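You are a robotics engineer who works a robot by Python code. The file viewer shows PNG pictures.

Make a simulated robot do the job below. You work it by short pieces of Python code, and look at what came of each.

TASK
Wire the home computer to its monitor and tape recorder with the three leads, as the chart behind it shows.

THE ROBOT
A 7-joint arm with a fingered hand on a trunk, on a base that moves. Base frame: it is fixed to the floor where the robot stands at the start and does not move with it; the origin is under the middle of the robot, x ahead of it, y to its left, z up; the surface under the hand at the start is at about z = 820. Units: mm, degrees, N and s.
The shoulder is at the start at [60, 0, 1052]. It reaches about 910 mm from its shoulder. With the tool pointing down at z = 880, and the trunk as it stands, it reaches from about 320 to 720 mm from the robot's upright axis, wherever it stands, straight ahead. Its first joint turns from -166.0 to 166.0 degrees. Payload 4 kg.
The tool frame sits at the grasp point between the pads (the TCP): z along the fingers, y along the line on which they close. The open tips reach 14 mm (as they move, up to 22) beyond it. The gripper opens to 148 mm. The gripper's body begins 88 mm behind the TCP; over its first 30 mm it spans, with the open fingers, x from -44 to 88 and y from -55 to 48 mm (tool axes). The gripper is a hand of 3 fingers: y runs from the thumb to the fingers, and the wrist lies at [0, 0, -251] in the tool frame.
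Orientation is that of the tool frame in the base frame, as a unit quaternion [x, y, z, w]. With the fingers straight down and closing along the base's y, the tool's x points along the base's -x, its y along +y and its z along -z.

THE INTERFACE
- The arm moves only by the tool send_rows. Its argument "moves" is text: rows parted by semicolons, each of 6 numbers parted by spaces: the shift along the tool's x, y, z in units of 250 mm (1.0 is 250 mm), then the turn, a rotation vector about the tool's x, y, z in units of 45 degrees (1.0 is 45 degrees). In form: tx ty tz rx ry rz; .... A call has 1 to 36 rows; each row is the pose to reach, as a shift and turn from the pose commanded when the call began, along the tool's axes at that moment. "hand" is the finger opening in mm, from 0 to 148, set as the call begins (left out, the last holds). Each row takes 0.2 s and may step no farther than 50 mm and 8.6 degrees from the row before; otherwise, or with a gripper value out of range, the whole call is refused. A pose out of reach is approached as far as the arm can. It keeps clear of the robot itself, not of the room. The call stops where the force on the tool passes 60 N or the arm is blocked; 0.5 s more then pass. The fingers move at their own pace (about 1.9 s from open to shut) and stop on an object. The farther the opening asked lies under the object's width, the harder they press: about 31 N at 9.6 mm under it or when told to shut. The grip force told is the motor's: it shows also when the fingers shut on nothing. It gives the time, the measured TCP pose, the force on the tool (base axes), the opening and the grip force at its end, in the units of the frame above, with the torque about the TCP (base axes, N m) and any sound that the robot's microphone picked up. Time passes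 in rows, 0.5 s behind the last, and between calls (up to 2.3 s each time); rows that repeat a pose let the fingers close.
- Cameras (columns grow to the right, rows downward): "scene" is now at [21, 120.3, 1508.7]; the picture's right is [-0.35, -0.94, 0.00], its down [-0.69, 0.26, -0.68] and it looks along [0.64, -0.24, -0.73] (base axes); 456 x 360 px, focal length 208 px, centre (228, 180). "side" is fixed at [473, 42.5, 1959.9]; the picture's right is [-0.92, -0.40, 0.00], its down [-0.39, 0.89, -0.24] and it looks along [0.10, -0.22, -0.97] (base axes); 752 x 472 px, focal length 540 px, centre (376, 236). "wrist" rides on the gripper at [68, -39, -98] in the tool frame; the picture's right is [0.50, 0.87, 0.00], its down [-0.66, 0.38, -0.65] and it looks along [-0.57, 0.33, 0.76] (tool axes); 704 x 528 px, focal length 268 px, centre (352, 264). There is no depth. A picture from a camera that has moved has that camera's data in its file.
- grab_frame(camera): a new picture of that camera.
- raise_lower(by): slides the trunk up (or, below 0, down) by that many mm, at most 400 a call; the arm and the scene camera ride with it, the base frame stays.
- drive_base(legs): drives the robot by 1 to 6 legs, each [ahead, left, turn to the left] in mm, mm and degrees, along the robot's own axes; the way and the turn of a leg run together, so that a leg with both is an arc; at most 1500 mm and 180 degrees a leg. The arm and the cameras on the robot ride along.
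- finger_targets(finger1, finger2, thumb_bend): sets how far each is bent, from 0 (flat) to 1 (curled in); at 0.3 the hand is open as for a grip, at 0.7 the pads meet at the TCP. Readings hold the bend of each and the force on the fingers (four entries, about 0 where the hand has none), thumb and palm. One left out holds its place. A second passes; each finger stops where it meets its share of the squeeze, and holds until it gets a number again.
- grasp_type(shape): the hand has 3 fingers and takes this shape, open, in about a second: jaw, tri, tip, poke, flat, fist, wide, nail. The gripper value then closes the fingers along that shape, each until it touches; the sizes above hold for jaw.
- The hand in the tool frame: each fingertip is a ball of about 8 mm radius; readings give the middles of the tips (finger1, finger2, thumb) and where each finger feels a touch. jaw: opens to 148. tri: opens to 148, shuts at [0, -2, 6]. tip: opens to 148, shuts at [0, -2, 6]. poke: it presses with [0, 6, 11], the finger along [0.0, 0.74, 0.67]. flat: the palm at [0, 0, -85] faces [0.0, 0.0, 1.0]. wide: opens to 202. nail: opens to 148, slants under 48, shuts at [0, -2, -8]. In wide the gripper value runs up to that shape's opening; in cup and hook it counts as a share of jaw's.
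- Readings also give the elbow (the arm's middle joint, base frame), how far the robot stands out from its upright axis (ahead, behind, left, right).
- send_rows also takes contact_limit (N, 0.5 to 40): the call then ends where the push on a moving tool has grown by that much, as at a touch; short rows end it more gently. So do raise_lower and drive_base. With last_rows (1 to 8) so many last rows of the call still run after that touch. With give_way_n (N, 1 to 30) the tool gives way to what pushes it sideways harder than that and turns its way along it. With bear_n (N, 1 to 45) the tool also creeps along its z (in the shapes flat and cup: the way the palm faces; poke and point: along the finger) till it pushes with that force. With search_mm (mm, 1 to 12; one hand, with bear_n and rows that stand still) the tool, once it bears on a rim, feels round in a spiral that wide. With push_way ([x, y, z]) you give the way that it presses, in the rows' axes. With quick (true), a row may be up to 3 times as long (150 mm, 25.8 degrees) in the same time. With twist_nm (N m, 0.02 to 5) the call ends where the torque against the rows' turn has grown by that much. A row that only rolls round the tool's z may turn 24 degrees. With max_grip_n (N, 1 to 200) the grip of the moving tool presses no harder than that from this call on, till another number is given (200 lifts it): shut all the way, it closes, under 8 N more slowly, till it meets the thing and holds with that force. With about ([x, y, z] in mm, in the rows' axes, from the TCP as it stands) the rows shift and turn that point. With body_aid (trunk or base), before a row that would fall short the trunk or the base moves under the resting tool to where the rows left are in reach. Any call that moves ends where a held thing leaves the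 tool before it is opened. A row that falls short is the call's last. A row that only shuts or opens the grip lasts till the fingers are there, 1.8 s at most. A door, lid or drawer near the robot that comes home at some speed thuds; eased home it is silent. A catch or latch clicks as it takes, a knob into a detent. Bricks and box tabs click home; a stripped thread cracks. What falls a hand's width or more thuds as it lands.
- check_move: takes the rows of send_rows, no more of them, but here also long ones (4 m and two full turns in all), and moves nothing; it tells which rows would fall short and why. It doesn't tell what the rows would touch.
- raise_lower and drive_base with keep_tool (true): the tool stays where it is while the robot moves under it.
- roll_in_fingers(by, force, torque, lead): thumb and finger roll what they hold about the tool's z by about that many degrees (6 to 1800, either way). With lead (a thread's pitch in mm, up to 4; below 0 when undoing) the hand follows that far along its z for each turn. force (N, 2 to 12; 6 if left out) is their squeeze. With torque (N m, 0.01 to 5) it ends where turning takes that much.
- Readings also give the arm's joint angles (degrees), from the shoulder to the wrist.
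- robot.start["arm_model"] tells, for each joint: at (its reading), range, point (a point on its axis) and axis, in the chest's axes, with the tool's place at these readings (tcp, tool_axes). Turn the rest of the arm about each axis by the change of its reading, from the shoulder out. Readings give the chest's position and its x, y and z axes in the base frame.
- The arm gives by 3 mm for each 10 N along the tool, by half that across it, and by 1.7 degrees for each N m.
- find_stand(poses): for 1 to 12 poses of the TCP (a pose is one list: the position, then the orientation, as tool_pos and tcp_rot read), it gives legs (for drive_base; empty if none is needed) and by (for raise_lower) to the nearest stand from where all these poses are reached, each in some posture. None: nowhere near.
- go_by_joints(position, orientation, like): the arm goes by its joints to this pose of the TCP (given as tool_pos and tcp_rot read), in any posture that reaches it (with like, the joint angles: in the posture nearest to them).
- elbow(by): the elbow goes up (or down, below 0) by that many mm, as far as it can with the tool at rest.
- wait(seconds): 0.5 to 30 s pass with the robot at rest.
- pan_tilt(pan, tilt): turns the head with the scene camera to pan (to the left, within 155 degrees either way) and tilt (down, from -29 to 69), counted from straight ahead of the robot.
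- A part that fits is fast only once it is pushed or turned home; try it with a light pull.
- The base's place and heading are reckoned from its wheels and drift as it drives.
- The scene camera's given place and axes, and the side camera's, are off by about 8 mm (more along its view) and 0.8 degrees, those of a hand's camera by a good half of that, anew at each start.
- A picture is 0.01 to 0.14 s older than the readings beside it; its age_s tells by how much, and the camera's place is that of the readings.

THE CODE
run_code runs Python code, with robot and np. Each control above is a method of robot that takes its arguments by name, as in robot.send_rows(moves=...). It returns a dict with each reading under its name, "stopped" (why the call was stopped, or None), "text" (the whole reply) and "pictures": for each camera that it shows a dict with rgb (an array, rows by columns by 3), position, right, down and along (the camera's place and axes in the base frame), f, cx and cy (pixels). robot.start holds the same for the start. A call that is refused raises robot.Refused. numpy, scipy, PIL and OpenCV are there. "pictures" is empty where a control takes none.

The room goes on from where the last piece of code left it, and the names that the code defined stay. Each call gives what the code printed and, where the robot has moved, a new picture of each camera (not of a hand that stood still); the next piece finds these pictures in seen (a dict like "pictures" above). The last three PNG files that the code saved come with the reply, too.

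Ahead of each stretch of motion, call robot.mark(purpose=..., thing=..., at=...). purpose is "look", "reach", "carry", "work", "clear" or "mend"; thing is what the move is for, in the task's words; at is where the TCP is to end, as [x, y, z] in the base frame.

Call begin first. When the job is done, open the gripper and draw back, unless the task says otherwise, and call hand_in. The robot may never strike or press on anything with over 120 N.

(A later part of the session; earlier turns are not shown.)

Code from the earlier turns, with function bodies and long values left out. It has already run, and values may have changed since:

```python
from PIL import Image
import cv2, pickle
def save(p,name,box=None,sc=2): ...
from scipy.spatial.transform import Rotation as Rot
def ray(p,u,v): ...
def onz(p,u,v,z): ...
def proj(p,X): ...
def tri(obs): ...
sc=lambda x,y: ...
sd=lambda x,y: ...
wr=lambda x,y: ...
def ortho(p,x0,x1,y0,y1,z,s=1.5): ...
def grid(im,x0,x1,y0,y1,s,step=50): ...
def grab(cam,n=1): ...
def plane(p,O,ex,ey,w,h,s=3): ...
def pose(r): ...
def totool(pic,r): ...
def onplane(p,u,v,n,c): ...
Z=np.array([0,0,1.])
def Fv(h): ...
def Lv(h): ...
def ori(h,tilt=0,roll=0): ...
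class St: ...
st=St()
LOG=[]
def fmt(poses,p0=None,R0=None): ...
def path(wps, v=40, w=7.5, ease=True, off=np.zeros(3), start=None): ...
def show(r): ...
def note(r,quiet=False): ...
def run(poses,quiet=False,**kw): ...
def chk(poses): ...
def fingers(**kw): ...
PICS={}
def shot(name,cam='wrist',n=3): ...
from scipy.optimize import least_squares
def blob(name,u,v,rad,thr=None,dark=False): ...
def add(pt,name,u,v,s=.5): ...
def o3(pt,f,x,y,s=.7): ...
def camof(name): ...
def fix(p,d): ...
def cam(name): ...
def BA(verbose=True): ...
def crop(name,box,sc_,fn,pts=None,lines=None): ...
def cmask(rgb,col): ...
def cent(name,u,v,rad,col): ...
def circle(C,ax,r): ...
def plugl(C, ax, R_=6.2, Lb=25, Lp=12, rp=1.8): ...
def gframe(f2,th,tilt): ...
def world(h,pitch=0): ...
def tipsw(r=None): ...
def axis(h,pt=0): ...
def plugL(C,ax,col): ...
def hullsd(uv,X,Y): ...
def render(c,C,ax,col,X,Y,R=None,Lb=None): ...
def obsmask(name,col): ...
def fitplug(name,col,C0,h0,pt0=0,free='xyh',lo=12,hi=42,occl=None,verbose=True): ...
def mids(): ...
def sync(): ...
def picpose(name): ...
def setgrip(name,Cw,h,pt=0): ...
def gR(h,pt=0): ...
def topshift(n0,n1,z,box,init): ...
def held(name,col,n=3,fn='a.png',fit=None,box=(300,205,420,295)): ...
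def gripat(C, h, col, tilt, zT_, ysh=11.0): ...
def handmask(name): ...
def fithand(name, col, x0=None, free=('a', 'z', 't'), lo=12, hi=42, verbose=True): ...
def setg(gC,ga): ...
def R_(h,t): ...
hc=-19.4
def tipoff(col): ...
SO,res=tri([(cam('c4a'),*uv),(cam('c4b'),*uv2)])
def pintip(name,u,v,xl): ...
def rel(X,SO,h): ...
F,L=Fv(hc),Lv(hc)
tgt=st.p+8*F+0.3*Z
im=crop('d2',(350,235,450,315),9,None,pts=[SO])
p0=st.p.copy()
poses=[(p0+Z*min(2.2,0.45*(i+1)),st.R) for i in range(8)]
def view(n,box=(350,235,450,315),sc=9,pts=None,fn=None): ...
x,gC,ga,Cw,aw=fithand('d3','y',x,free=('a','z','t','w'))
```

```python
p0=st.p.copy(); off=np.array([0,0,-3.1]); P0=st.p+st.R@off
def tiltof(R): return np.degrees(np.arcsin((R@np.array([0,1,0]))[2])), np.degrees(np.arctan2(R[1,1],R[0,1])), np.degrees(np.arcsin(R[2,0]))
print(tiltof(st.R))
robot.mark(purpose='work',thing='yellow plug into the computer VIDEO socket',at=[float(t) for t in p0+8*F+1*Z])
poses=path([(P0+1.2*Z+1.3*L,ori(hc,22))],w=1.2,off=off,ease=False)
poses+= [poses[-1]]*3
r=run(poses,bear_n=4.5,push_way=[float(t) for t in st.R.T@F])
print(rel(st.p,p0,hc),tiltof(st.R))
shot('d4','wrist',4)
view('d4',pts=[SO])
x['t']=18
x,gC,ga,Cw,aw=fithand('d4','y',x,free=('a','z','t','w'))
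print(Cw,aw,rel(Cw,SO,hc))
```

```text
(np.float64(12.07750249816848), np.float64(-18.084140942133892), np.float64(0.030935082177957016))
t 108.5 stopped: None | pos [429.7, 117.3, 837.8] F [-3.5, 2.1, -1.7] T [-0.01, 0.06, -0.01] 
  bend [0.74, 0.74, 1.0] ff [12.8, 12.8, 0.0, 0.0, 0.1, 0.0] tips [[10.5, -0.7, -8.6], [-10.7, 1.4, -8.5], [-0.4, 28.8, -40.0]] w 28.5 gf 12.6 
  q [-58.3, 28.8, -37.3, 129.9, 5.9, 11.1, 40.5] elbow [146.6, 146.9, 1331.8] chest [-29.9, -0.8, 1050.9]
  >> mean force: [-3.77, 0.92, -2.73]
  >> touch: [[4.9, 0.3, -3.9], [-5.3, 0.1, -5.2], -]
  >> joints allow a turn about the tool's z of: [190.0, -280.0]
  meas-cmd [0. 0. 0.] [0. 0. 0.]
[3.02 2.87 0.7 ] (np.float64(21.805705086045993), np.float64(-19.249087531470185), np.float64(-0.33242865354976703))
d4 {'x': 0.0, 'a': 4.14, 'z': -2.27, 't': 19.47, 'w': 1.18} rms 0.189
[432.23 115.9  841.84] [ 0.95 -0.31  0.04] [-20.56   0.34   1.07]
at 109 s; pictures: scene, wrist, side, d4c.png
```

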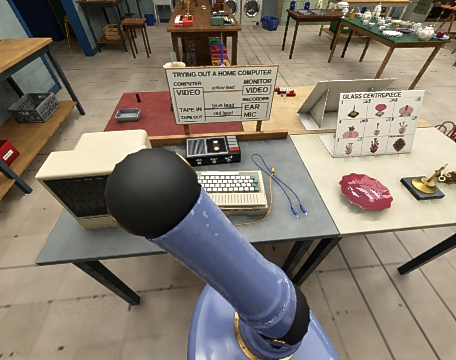

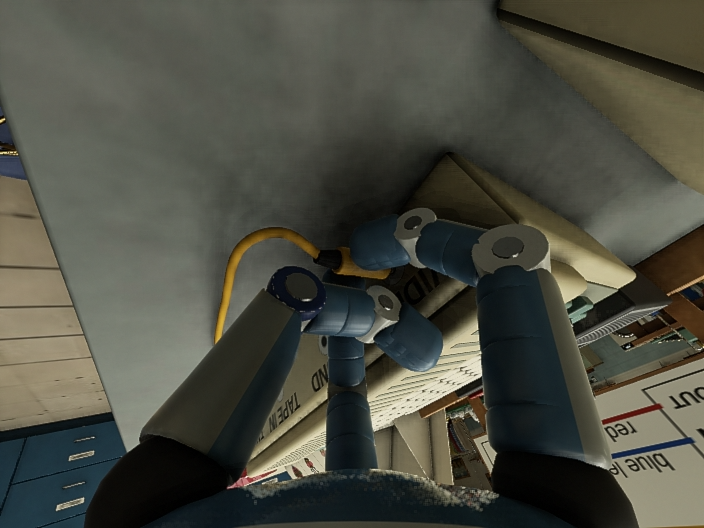

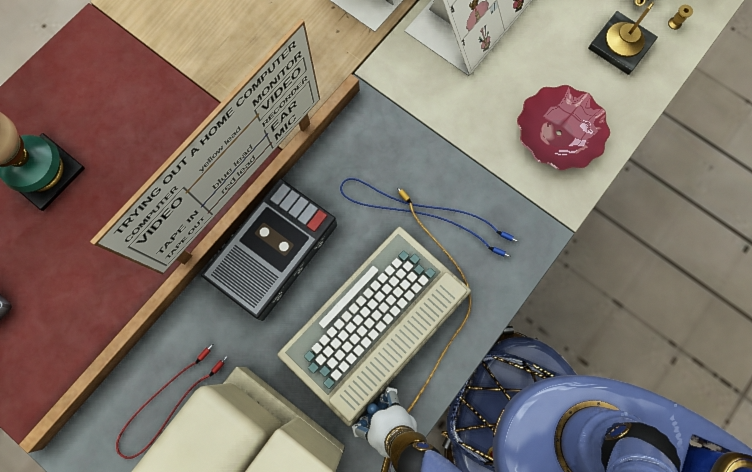

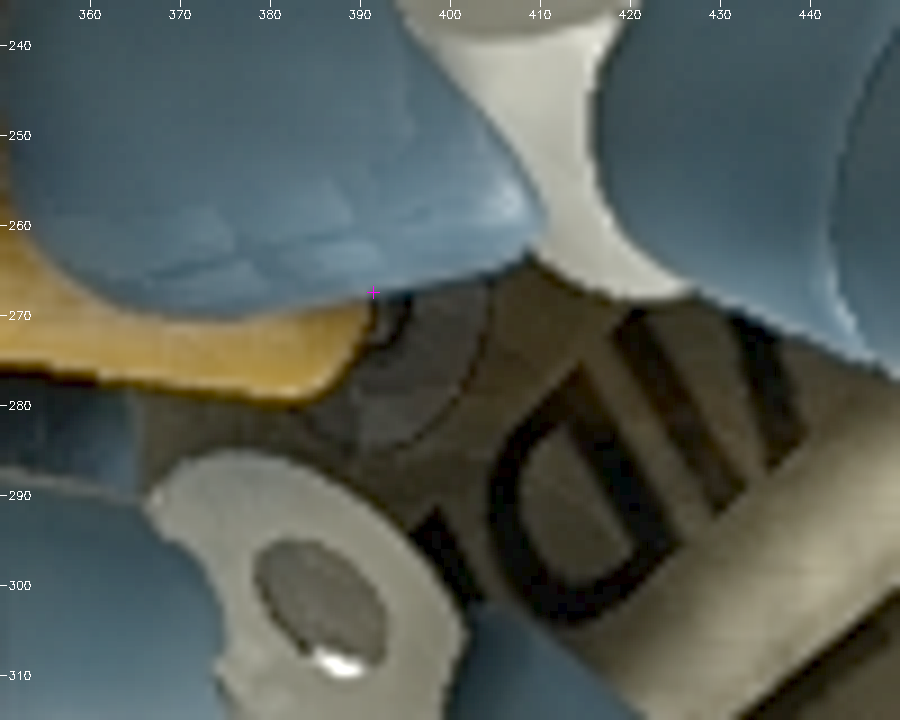

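```python
p0=st.p.copy()
poses=[(p0-Z*min(1.0,0.35*(i+1)),st.R) for i in range(10)]
r=run(poses,bear_n=6,push_way=[float(t) for t in st.R.T@F])
print(rel(st.p,p0,hc),tiltof(st.R))
shot('d5','wrist',4)
view('d5',pts=[SO])
x,gC,ga,Cw,aw=fithand('d5','y',x,free=('a','z','t','w'))
print(Cw,aw,rel(Cw,SO,hc))
shot('d5s','side',3); T_,a_=topshift('0side','d5s',880,(470,620,-120,80),(-36,10,0))
```

```text
t 110.8 stopped: None | pos [430.8, 115.2, 838.2] F [-4.2, 1.9, -2.0] T [0.02, -0.01, -0.01] 
  bend [0.74, 0.74, 1.0] ff [12.6, 12.3, 0.0, 0.0, 0.0, 0.0] tips [[10.5, -0.7, -8.6], [-10.7, 1.4, -8.5], [-0.4, 28.8, -40.0]] w 28.5 gf 12.4 
  q [-57.8, 29.0, -37.0, 129.8, 6.0, 10.9, 40.3] elbow [151.4, 145.1, 1333.0] chest [-30.0, -0.7, 1050.9]
  >> mean force: [-4.64, 1.71, -1.77]
  >> touch: [[4.3, 0.1, -3.8], [-5.0, -0.1, -5.1], -]
  >> joints allow a turn about the tool's z of: [190.0, -280.0]
  meas-cmd [0. 0. 0.] [0. 0. 0.]
[ 1.74 -1.62  0.4 ] (np.float64(22.054212366285704), np.float64(-19.24015410719342), np.float64(-0.37050482875853546))
d5 {'x': 0.0, 'a': 3.87, 'z': -2.27, 't': 16.49, 'w': 3.23} rms 0.154
[433.13 114.14 841.32] [ 0.96 -0.28  0.09] [-19.13  -1.01   0.55]
shift [-25.61   7.72  -1.51] err 0.019
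at 111 s; pictures: scene, wrist, side, d5c.png
```

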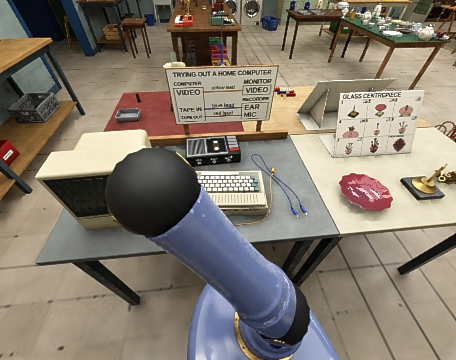

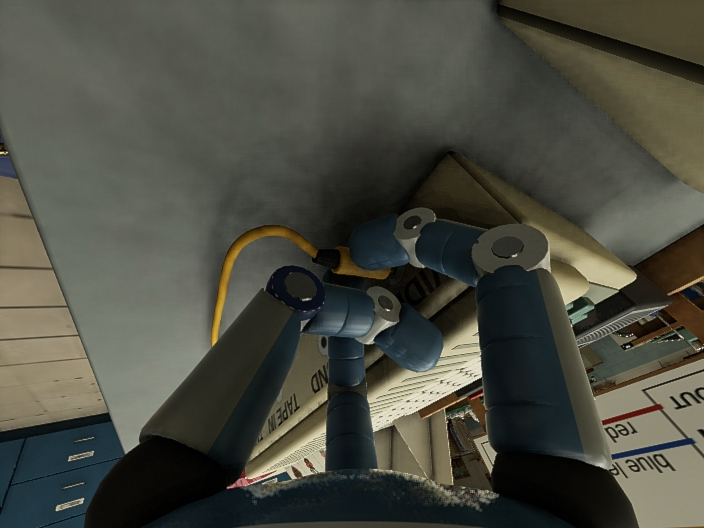

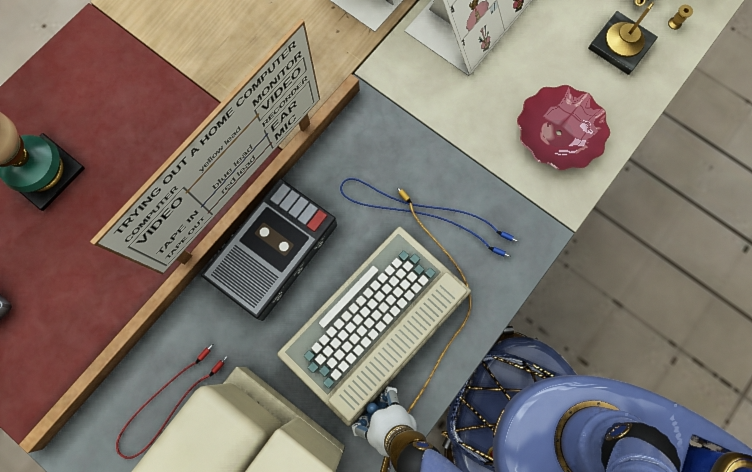

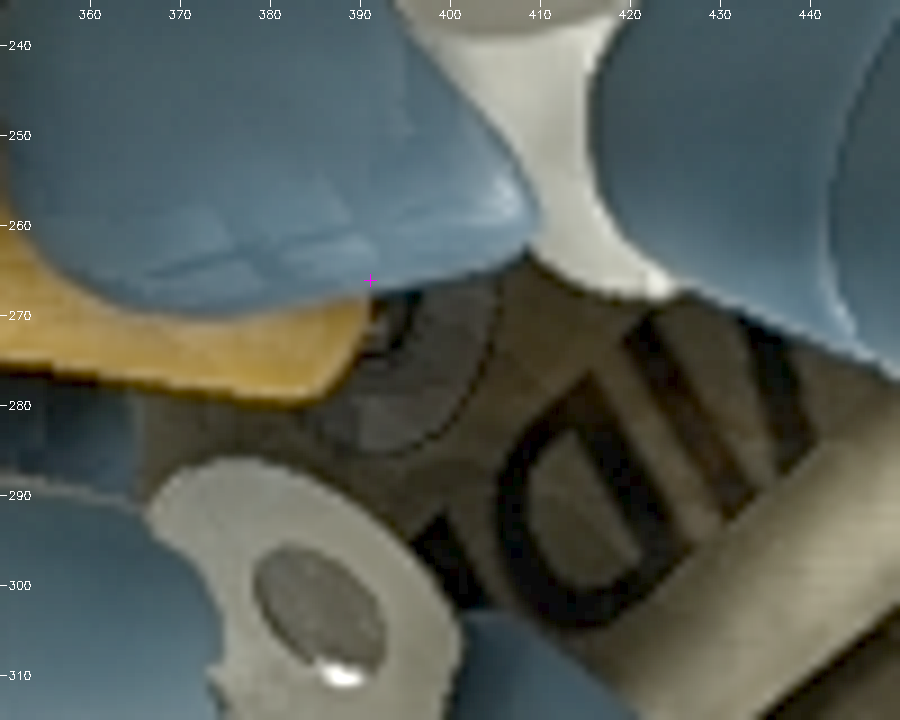

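```python
print([k for k in PICS])
for n in [k for k in PICS if PICS[k]['rgb'].shape[1]==752][-7:]:
    print(n,PICS[n].get('r',{}).get('t'),end=' '); topshift('0side',n,880,(470,620,-120,80),(-30,10,0))
for n,hp in [('d1',(408.5,282)),('d2',(398.5,278.9)),('d3',(397.5,274.7)),('d4',(391,267.3)),('d5',(392,268.3))]:
    xx=dict(x); xx['t']={'d1':5,'d2':5,'d3':7}.get(n,18)
    xx,gC_,ga_,Cw_,aw_=fithand(n,'y',xx,free=('a','z','t'),verbose=True)
    c=cam(n); fr=Cw_+13.25*aw_
    print('   front px',proj(c,fr),'hole',hp,'axis px/mm',proj(c,fr+aw_)-proj(c,fr),'F px/mm',proj(c,fr+F)-proj(c,fr))
```

```text
['0scene', '0side', '0wrist', 'curl', 'gap1', 'gap2', 'gap3', 's1side', 'y1a', 'y1b', 'y1c', 'y1d', 't', 'ts', 'y1e', 'y1f', 'y1g', 'y1h', 's2side', 'y1i', 'n1', 'n2', 'y1j', 'y1k', 'y1l', 'y1m', 'y1n', 'y1o', 'y1p', 'y1q', 'y1r', 'y1s', 'y1t', 'y2a', 'y2b', 'y2c', 'y2d', 'y2e', 'y2f', 'y2g', 'y2h', 'y2i', 'y2j', 'y2k', 'y2l', 'c4a', 'c4b', 'd0', 'd1', 'd2', 'd3', 'd4', 'd5', 'd5s']
0side 0.0 shift [-17.23  16.85  -0.31] err 0.813
s1side 14.0 shift [-35.73   9.23  -1.33] err 0.702
ts 66.0 shift [-26.42   7.97  -1.23] err 0.02
s2side 36.0 shift [-35.63   9.14  -1.31] err 0.023
d5s 110.8 shift [-25.61   7.72  -1.51] err 0.019
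d1 {'x': 0.0, 'a': 7.63, 'z': -2.81, 't': 0.39, 'w': 3.23} rms 0.22
   front px [391.65 276.93] hole (408.5, 282) axis px/mm [1.74 0.67] F px/mm [1.56 0.47]
d2 {'x': 0.0, 'a': 5.66, 'z': -2.73, 't': 1.99, 'w': 3.23} rms 0.185
   front px [388.22 274.79] hole (398.5, 278.9) axis px/mm [1.75 0.64] F px/mm [1.58 0.48]
d3 {'x': 0.0, 'a': 5.11, 'z': -2.47, 't': 6.33, 'w': 3.23} rms 0.158
   front px [386.9  272.56] hole (397.5, 274.7) axis px/mm [1.72 0.53] F px/mm [1.58 0.49]
d4 {'x': 0.0, 'a': 4.43, 'z': -2.04, 't': 18.21, 'w': 3.23} rms 0.2
   front px [384.19 267.36] hole (391, 267.3) axis px/mm [1.59 0.23] F px/mm [1.47 0.21]
d5 {'x': 0.0, 'a': 3.87, 'z': -2.27, 't': 16.49, 'w': 3.23} rms 0.154
   front px [383.57 267.85] hole (392, 268.3) axis px/mm [1.62 0.28] F px/mm [1.48 0.21]
at 111 s; pictures: none, as the robot has not moved
```

```python
p0=st.p.copy(); R0=st.R.copy(); P0=st.p+st.R@off; t0=tiltof(R0)[0]
poses=[]
for i in range(1,25):
    ph=2*np.pi*i/12; a=min(1,i/3,(24-i)/4)
    Rr=Rot.from_rotvec(-L*np.radians(1.0*i/24+1.5*a*np.sin(ph))).as_matrix()@R0
    P=P0+a*1.6*(L*np.sin(ph)-Z*np.cos(ph))+0.5*L*i/24
    poses.append((P-Rr@off,Rr))
poses+=[poses[-1]]*3
print(tiltof(poses[-1][1]))
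r=run(poses,bear_n=4.3,push_way=[float(t) for t in st.R.T@F])
print(rel(st.p,p0,hc),tiltof(st.R))
shot('d6','wrist',4)
view('d6',pts=[SO])
x,gC,ga,Cw,aw=fithand('d6','y',x,free=('a','z','t','w'))
print(Cw,aw,rel(Cw,SO,hc),proj(cam('d6'),Cw+13.25*aw))
shot('d6s','side',3); T_,a_=topshift('0side','d6s',880,(470,620,-120,80),(-26,8,0))
```

```text
(np.float64(23.0542084465792), np.float64(-19.23899118224244), np.float64(-0.3706184198785032))
t 116.3 stopped: None | pos [433.5, 114.8, 837.8] F [-3.6, 0.4, -1.1] T [0.01, -0.01, -0.02] 
  bend [0.74, 0.74, 1.0] ff [12.9, 12.8, 0.1, 0.1, 0.1, 0.0] tips [[11.5, -0.9, -9.0], [-10.7, 1.4, -8.5], [-0.4, 28.8, -40.0]] w 28.5 gf 12.7 
  q [-59.2, 29.6, -38.2, 130.0, 5.9, 10.0, 41.2] elbow [148.0, 150.0, 1331.6] chest [-30.0, -0.8, 1050.9]
  >> mean force: [-3.91, 0.31, -1.19]
  >> touch: [[5.0, -0.3, -4.8], [-4.7, 0.1, -5.4], -]
  >> joints allow a turn about the tool's z of: [190.0, -280.0]
  meas-cmd [0. 0. 0.] [0. 0. 0.]
[ 2.68  0.52 -0.4 ] (np.float64(22.968587329517398), np.float64(-19.549878007399414), np.float64(-0.24590809168267264))
d6 {'x': 0.0, 'a': 3.51, 'z': -2.47, 't': 18.37, 'w': 2.7} rms 0.169
[434.95 115.55 841.48] [ 0.95 -0.29  0.08] [-17.88   0.92   0.7 ] [382.58 267.34]
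shift [-24.82   7.59  -1.81] err 0.021
at 116 s; pictures: scene, wrist, side, d6c.png
```

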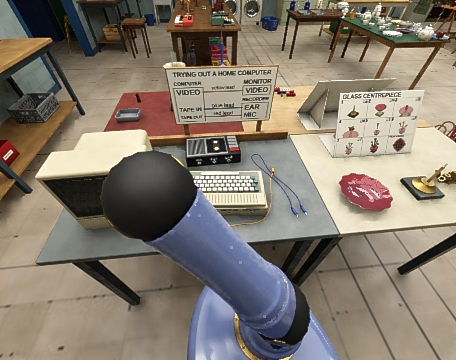

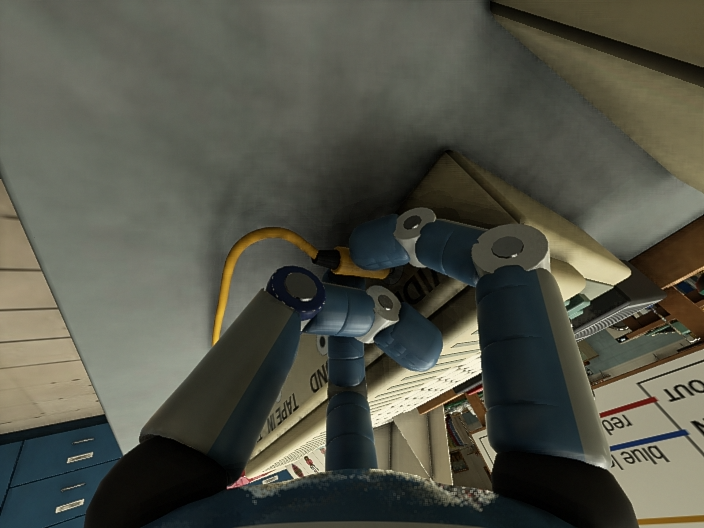

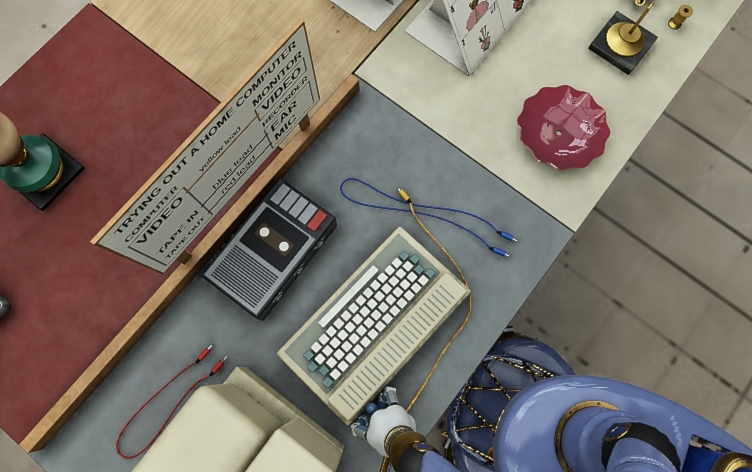

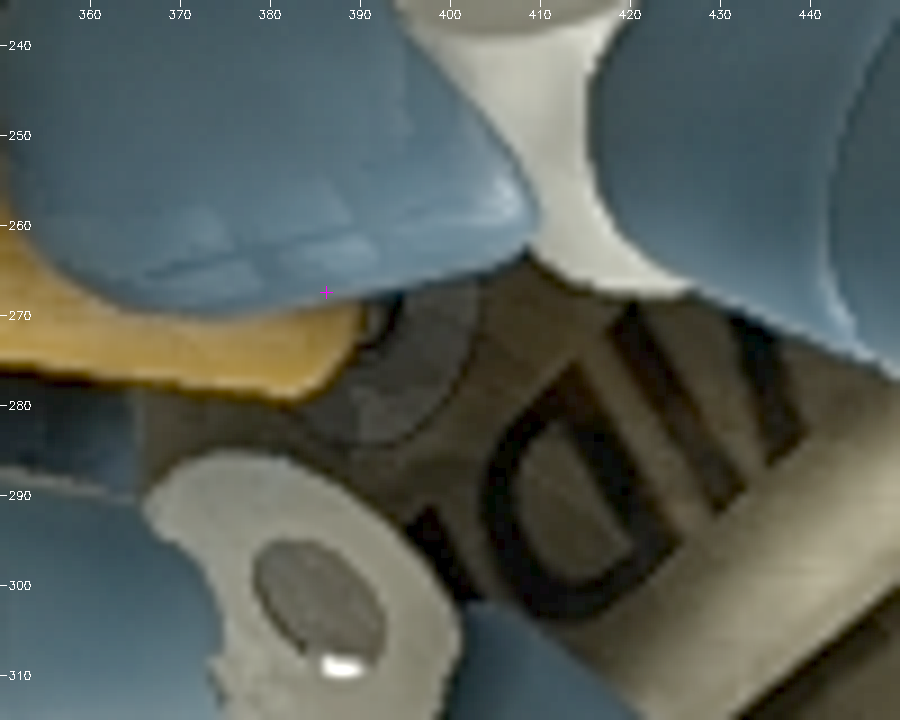

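```python
hc=-20.0; F,L=Fv(hc),Lv(hc)
p0=st.p.copy(); R0=st.R.copy(); P0=st.p+st.R@off
Rr=Rot.from_rotvec(-L*np.radians(1.5)).as_matrix()@R0
robot.mark(purpose='work',thing='yellow plug into the computer VIDEO socket',at=[float(t) for t in p0+7*F])
poses=path([(P0+7*F-0.5*L,Rr)],v=3.5,off=off,ease=False)
print(len(poses))
r=run(poses,contact_limit=9)
print(rel(pose(r)[0],p0,hc),tiltof(st.R))
shot('d7','wrist',4)
view('d7',pts=[SO])
x,gC,ga,Cw,aw=fithand('d7','y',x,free=('a','z','t','w'))
print(Cw,aw,rel(Cw,SO,hc),proj(cam('d7'),Cw+13.25*aw))
shot('d7s','side',3); T_,a_=topshift('0side','d7s',880,(470,620,-120,80),(-26,8,0))
```

```text
3
t 117.3 stopped: None | pos [440.0, 113.9, 838.3] F [-3.7, 2.7, -1.3] T [0.0, 0.01, 0.04] 
  bend [0.74, 0.74, 1.0] ff [14.0, 13.2, 0.0, 0.1, 0.1, 0.0] tips [[11.5, -0.9, -9.0], [-9.7, -0.1, -9.3], [-0.4, 28.8, -40.0]] w 28.7 gf 13.6 
  q [-60.2, 30.5, -39.5, 129.9, 5.7, 8.6, 41.6] elbow [146.8, 156.5, 1327.1] chest [-29.8, -0.6, 1050.9]
  >> touch: [[6.0, -0.9, -5.3], [-5.3, -2.1, -4.5], -]
  >> joints allow a turn about the tool's z of: [190.0, -280.0]
  meas-cmd [0.02 1.99 0.47] [-0.14  0.02  0.34]
[6.42 1.38 0.5 ] (np.float64(24.46854051071794), np.float64(-19.54467037246567), np.float64(-0.25487834185312563))
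d7 {'x': 0.0, 'a': 3.34, 'z': -1.95, 't': 19.74, 'w': 4.86} rms 0.16
[441.28 113.66 840.41] [ 0.96 -0.25  0.08] [-11.3    1.13  -0.36] [382.5  265.38]
shift [-21.16   5.74  -2.94] err 0.019
at 117 s; pictures: scene, wrist, side, d7c.png
```

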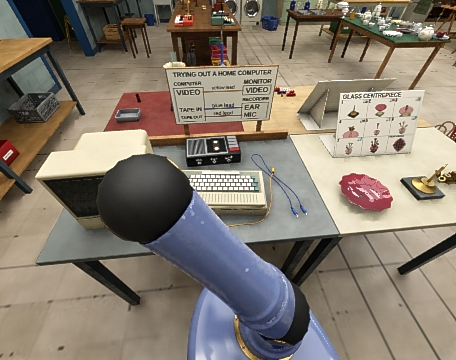

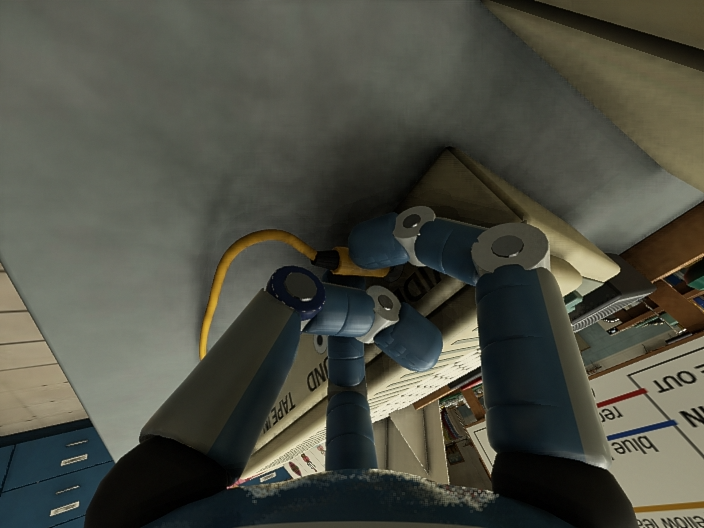

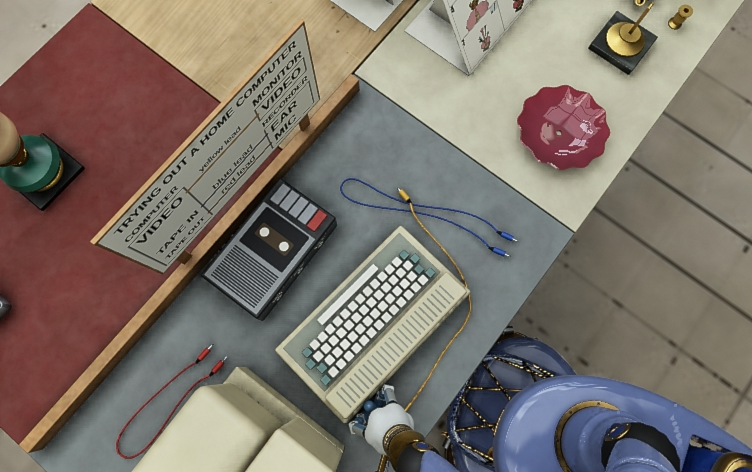

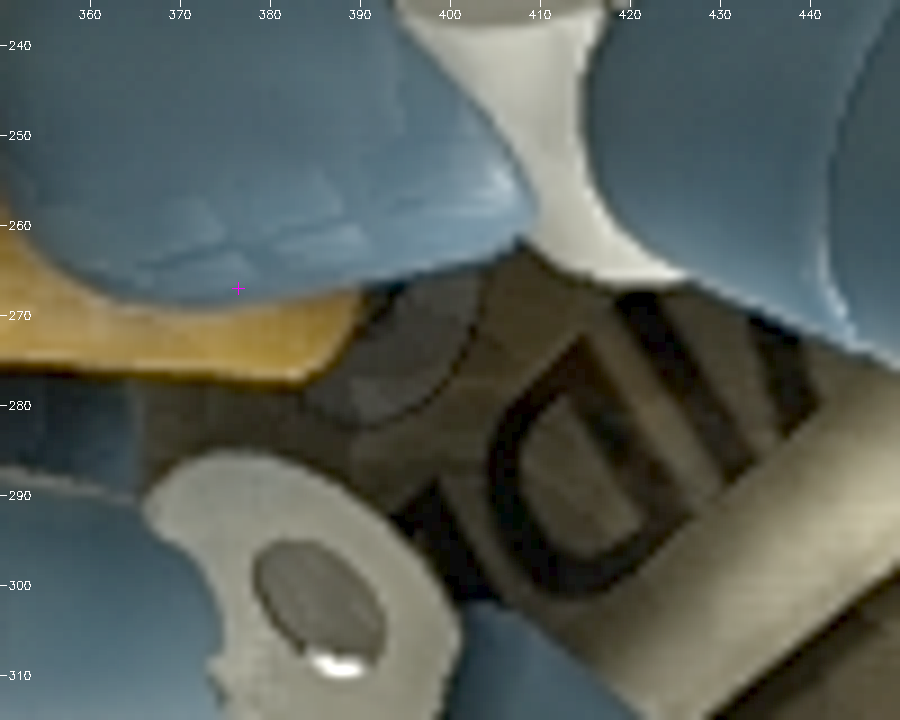

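```python
def tile(ims,fn,cols=3):
    h=max(i.shape[0] for i in ims); w=max(i.shape[1] for i in ims); rows=(len(ims)+cols-1)//cols
    T=np.zeros((h*rows,w*cols,3),np.uint8)
    for k,i in enumerate(ims): T[k//cols*h:k//cols*h+i.shape[0],k%cols*w:k%cols*w+i.shape[1]]=i
    Image.fromarray(T).save(fn)
def gam(im,g=.55,k=1.2): return np.clip((im/255.)**g*255*k,0,255).astype(np.uint8)
ims=[]
for n in ['y2a','y2b','y2c','y2d','y2e','y2f','y2g','y2h','y2i','y2j','y2k','y2l','c4a','c4b','y1a','y1b']:
    if PICS[n]['rgb'].shape[1]!=704: continue
    im=gam(crop(n,(310,200,450,310),3,None),.7,1.1); cv2.putText(im,n,(300,320),0,.7,(255,255,0),2); ims.append(im)
tile(ims,'t1.png',4)
ims=[]
for n in ['d0','d1','d2','d3','d4','d5','d6','d7']:
    im=gam(crop(n,(378,255,418,295),11,None),.5,1.35); cv2.putText(im,n,(380,430),0,.7,(255,255,0),2); ims.append(im)
tile(ims,'t2.png',4)
```

```text
at 117 s; pictures: t1.png, t2.png
```

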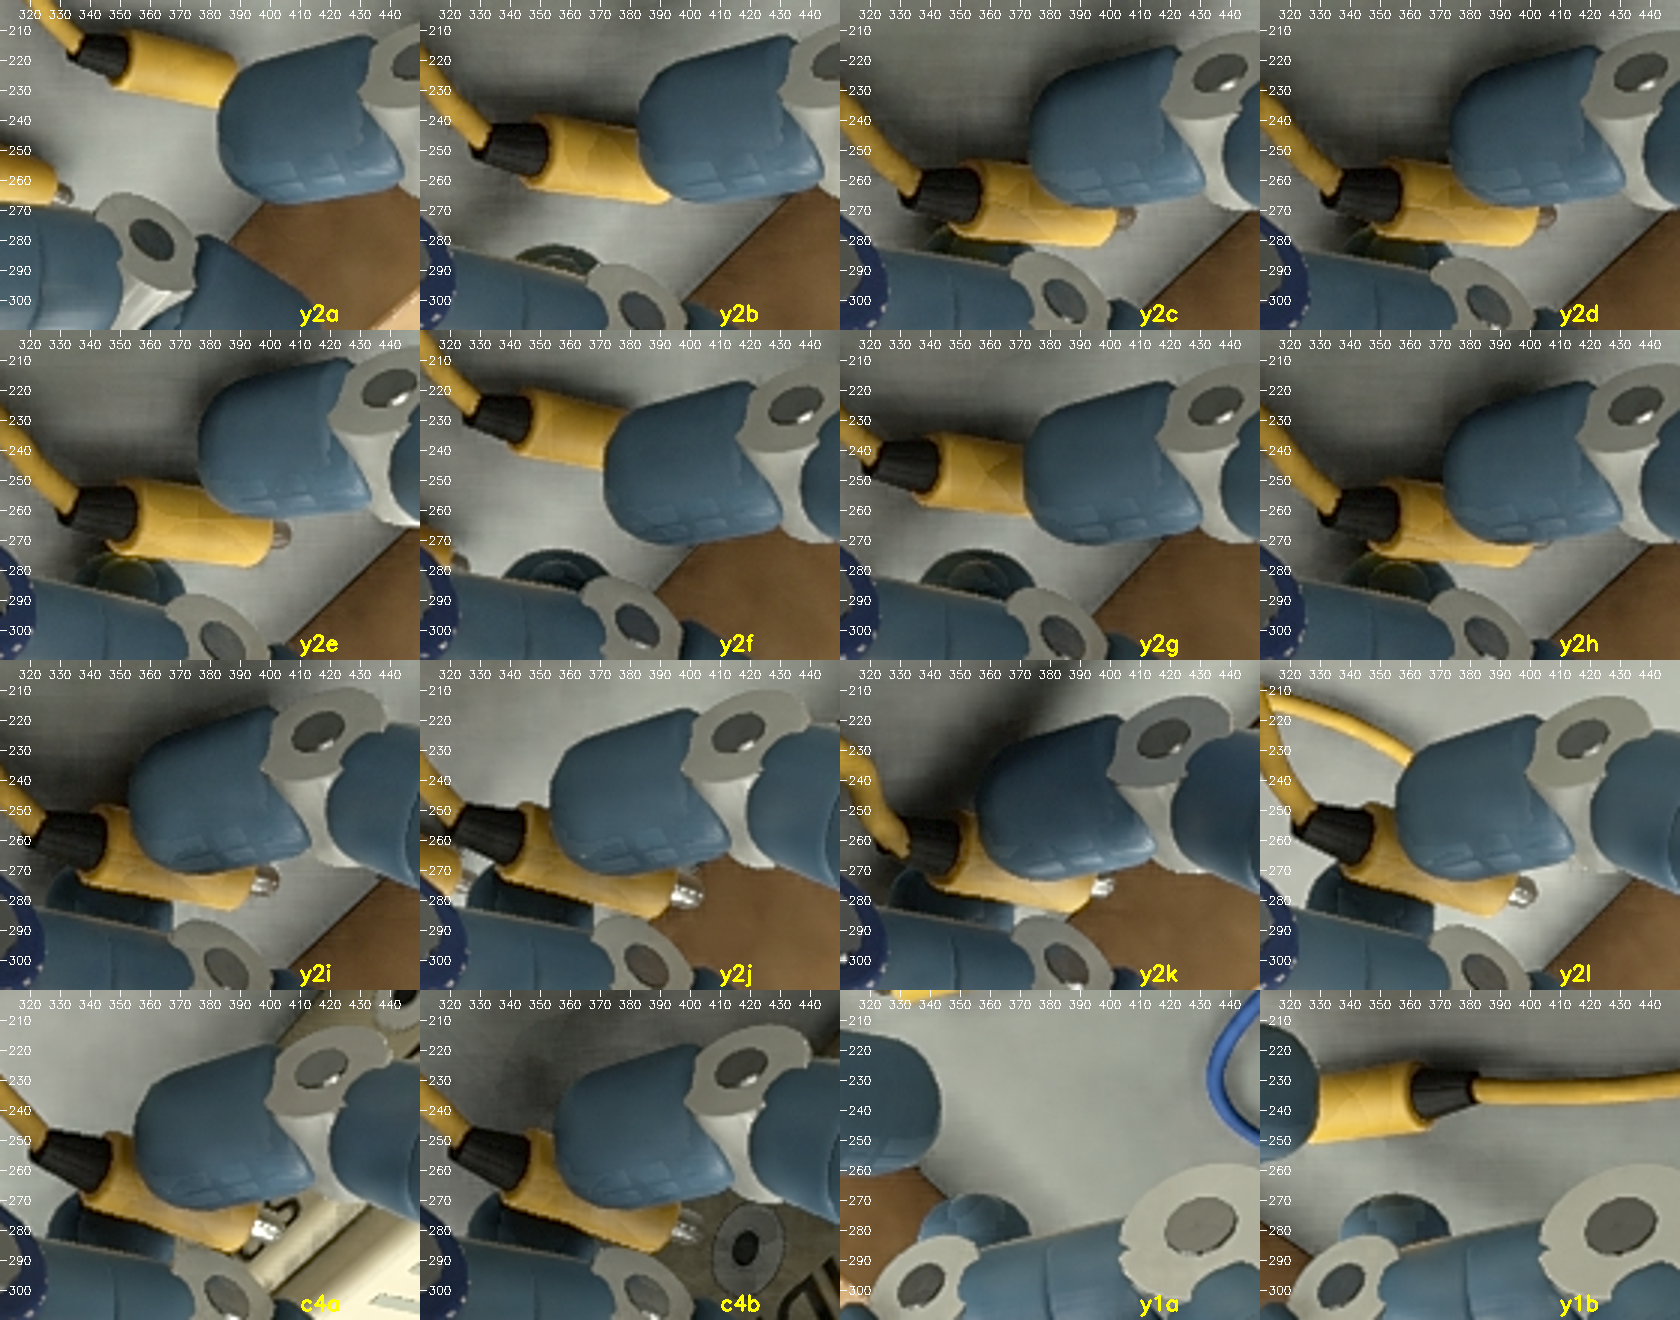

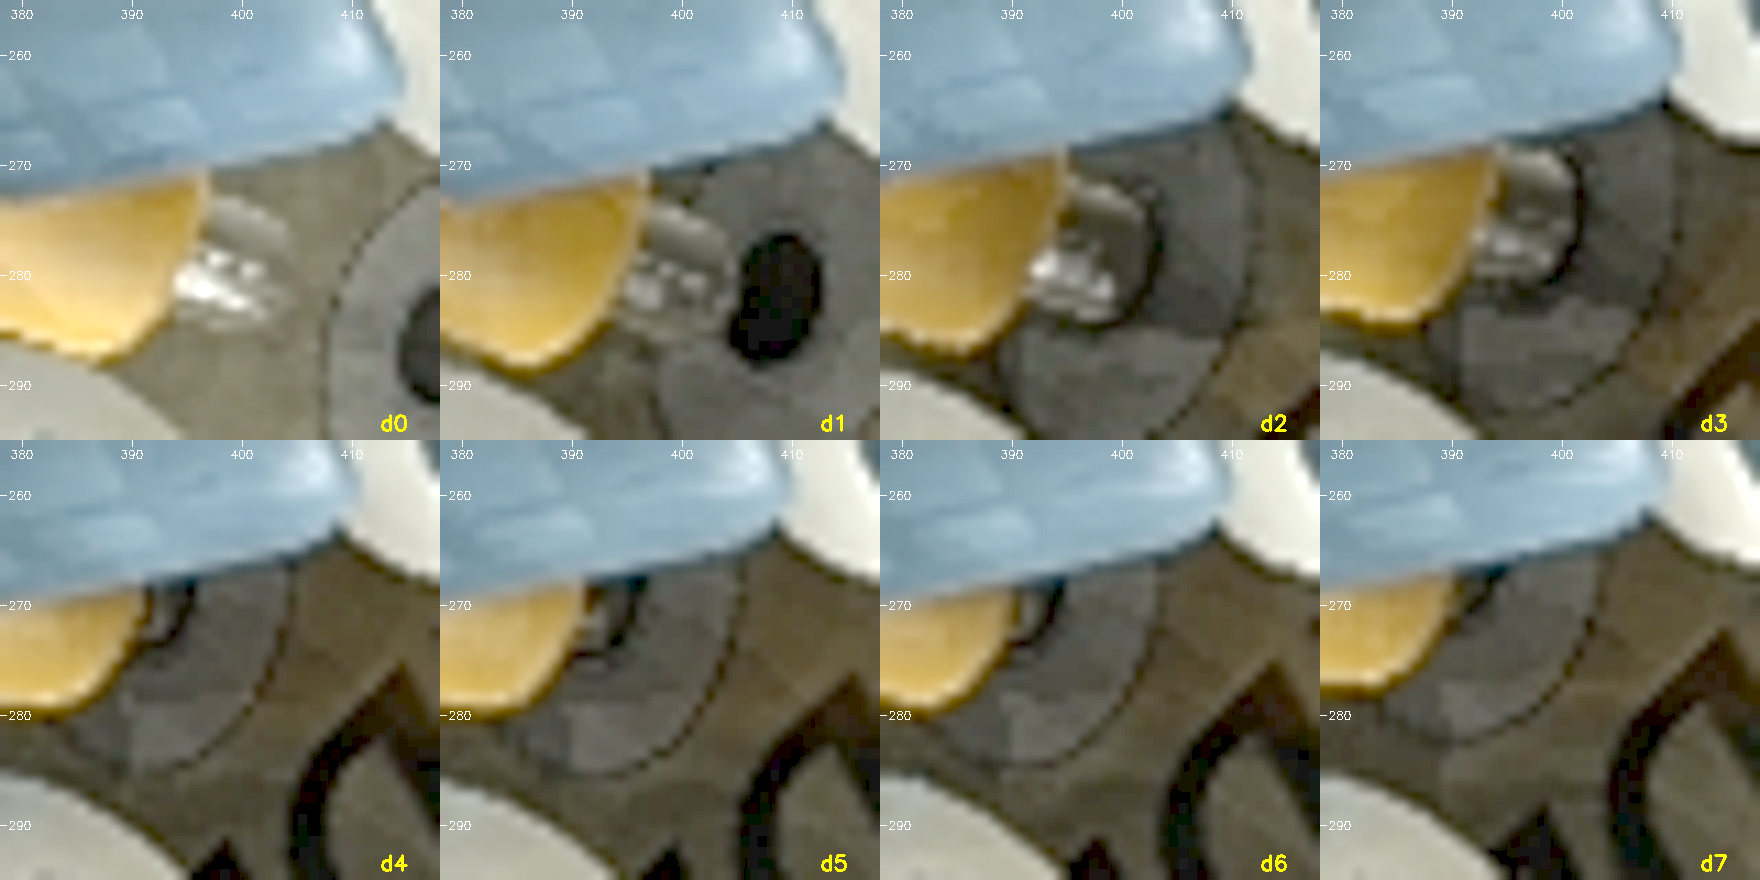

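```python
hc=-21.1; F,L=Fv(hc),Lv(hc)
T0_,_=topshift('0side','ts',880,(470,620,-120,80),(-26,8,0))
def movedpt(X,Ta,Tb):
    X0=least_squares(lambda y:Ta(y)-X,np.array(X,float)).x; return Tb(X0)
SOn=movedpt(SO,T0_,T_); print(SOn,proj(cam('d7'),SOn),rel(Cw,SOn,hc))
sync(); p0=st.p.copy(); R0=st.R.copy(); P0=st.p+st.R@off
poses=[]
for i in range(1,15):
    a=min(1,i/12); Rr=Rot.from_rotvec(Z*np.radians(-3.5*a)).as_matrix()@R0
    P=P0+a*(3.0*L+2.4*Z); poses.append((P-Rr@off,Rr))
poses+=[poses[-1]]*2
r=run(poses,bear_n=4.5,push_way=[float(t) for t in st.R.T@F])
print(rel(st.p,p0,hc),tiltof(st.R),rel(np.array(r['mean force']),np.zeros(3),hc))
shot('d8','wrist',4)
view('d8',pts=[SOn])
x,gC,ga,Cw,aw=fithand('d8','y',x,free=('a','z','t','w'))
shot('d8s','side',3); T_,a_=topshift('0side','d8s',880,(470,620,-120,80),(-22,6,-2)); SOn=movedpt(SO,T0_,T_)
print(Cw,aw,rel(Cw,SOn,hc),proj(cam('d8'),Cw+13.25*aw))
```

```text
shift [-26.43   7.98  -1.23] err 0.02
[460.41 108.45 840.78] [391.56 264.81] [-19.72  -2.02  -0.36]
t 120.8 stopped: None | pos [441.6, 114.8, 840.0] F [-2.9, 1.1, -4.0] T [0.01, -0.02, 0.05] 
  bend [0.74, 0.74, 1.0] ff [14.1, 13.5, 0.0, 0.0, 0.0, 0.0] tips [[11.5, -0.9, -9.0], [-10.6, 0.9, -8.5], [-0.4, 28.8, -40.0]] w 29.1 gf 13.9 
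  q [-62.3, 31.7, -41.4, 128.2, 7.1, 11.4, 44.2] elbow [144.9, 167.3, 1320.7] chest [-29.8, -0.7, 1050.9]
  >> mean force: [-3.84, 0.82, -2.84]
  >> touch: [[6.4, -1.1, -4.2], [-4.6, -1.9, -4.7], -]
  >> joints allow a turn about the tool's z of: [190.0, -290.0]
  meas-cmd [0. 0. 0.] [0. 0. 0.]
[1.17 1.42 1.7 ] (np.float64(24.227702419122554), np.float64(-22.74862367536319), np.float64(-0.4192171393130672)) [-3.88 -0.62 -2.84]
d8 {'x': 0.0, 'a': 3.31, 'z': -1.93, 't': 24.69, 'w': 3.89} rms 0.163
shift [-20.13   5.44  -3.27] err 0.018
[444.19 113.17 842.7 ] [ 0.95 -0.32 -0.01] [-18.42  -2.12   1.92] [381.31 263.89]
at 121 s; pictures: scene, wrist, side, d8c.png
```

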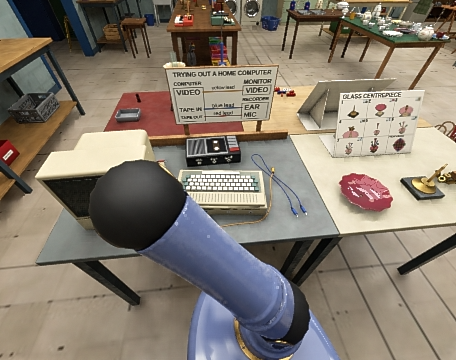

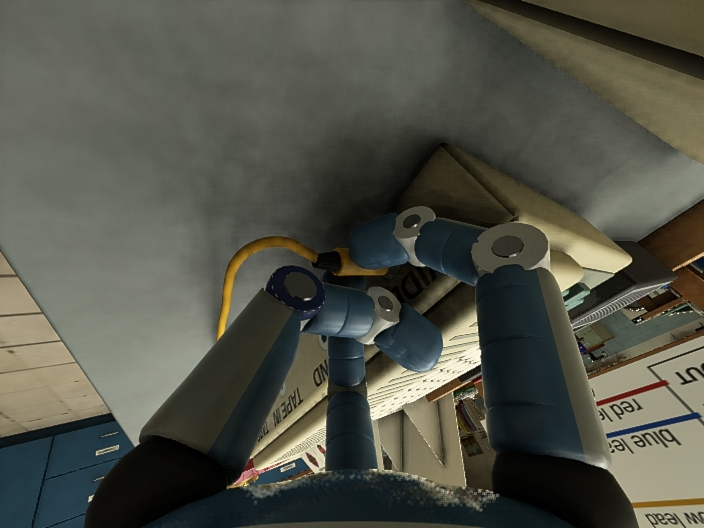

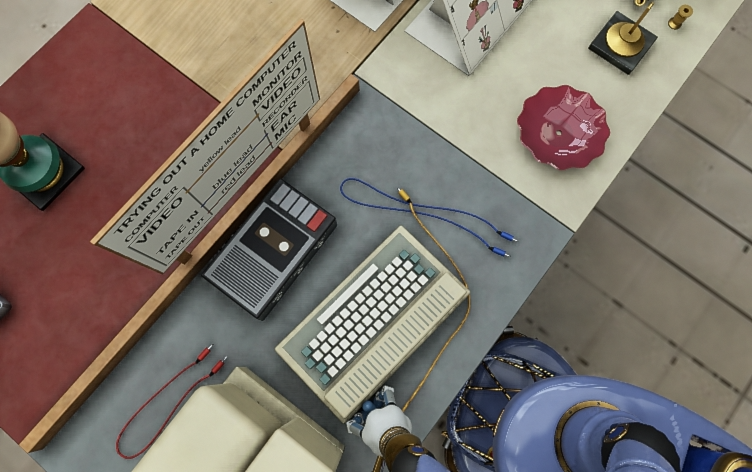

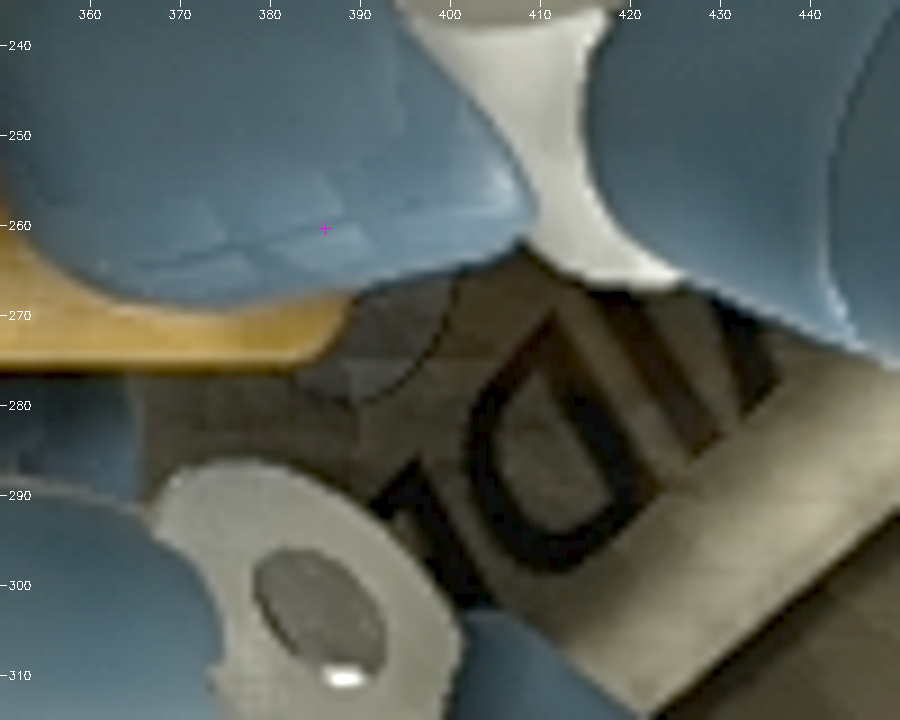

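```python
seenb={}
for l in LOG:
    if 'bend' in l and l.get('shape')=='fingers': seenb[round(l['bend'][2],2)]=l['fingertips'][2]
print(sorted(seenb.items()))
hc=-21.4; F,L=Fv(hc),Lv(hc)
def status(n,r,p0,col='y',side=True):
    global x,gC,ga,Cw,aw,T_,SOn
    print('moved',rel(pose(r)[0],p0,hc),'tilt',np.round(tiltof(pose(r)[1]),1),'F',rel(np.array(r['force']),np.zeros(3),hc),'mean',rel(np.array(r.get('mean force',[0,0,0])),np.zeros(3),hc))
    shot(n,'wrist',4)
    x,gC,ga,Cw,aw=fithand(n,col,x,free=('a','z','t','w'))
    if side:
        shot(n+'s','side',3); T_,a_=topshift('0side',n+'s',880,(470,620,-120,80),(-22,6,-2)); SOn=movedpt(SO,T0_,T_)
    view(n,pts=[SOn])
    print('plug yaw',np.degrees(np.arctan2(aw[1],aw[0]))-hc,'pitch',np.degrees(np.arcsin(aw[2])),'centre rel',rel(Cw,SOn,hc),'front px',proj(cam(n),Cw+13.25*aw))
sync(); p0=st.p.copy(); R0=st.R.copy()
poses=[(p0-Z*3.0*min(1,i/9),R0) for i in range(1,10)]
poses+=[poses[-1]]*5
r=run(poses,bear_n=4.5,push_way=[float(t) for t in st.R.T@F])
status('d9',r,p0)
```

```text
[(0.3, [-0.3, -79.9, 6.1]), (0.31, [0.0, -81.6, 6.3]), (0.32, [0.1, -81.2, 6.6]), (0.35, [0.0, -26.4, 8.5]), (0.55, [-0.5, -25.2, -3.6]), (0.58, [-0.4, -21.6, -1.5]), (0.59, [-0.3, -23.9, 1.3]), (0.63, [0.2, -14.7, 0.0]), (0.71, [0.1, -1.5, -3.5]), (0.89, [0.4, 19.5, -27.5]), (0.92, [0.4, 19.5, -27.5]), (0.94, [-0.1, 18.7, -32.2]), (1.0, [-0.4, 28.8, -40.0])]
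t 123.8 stopped: None | pos [442.8, 115.4, 838.3] F [-3.1, 0.8, 0.3] T [0.0, -0.01, 0.02] 
  bend [0.74, 0.74, 1.0] ff [13.0, 12.6, 0.0, 0.0, 0.0, 0.0] tips [[11.5, -0.9, -9.0], [-9.4, -0.2, -9.3], [-0.4, 28.8, -40.0]] w 29.1 gf 12.8 
  q [-61.8, 32.2, -41.0, 128.1, 7.2, 11.0, 44.2] elbow [146.6, 167.9, 1321.4] chest [-30.0, -0.7, 1050.9]
  >> mean force: [-3.68, 1.4, 0.11]
  >> touch: [[5.3, -0.8, -5.0], [-4.6, -1.1, -5.0], -]
  >> joints allow a turn about the tool's z of: [190.0, -290.0]
  meas-cmd [0. 0. 0.] [0. 0. 0.]
moved [ 0.9  1.  -1.7] tilt [ 24.4 -22.7  -0.4] F [-3.18 -0.39  0.3 ] mean [-3.94 -0.04  0.11]
d9 {'x': 0.0, 'a': 3.12, 'z': -2.21, 't': 19.0, 'w': 4.35} rms 0.16
shift [-19.75   5.29  -3.4 ] err 0.022
plug yaw 3.0261254329969027 pitch 5.451881034008803 centre rel [-19.2   -1.04   0.27] front px [382.17 265.96]
at 124 s; pictures: scene, wrist, side, d9c.png
```

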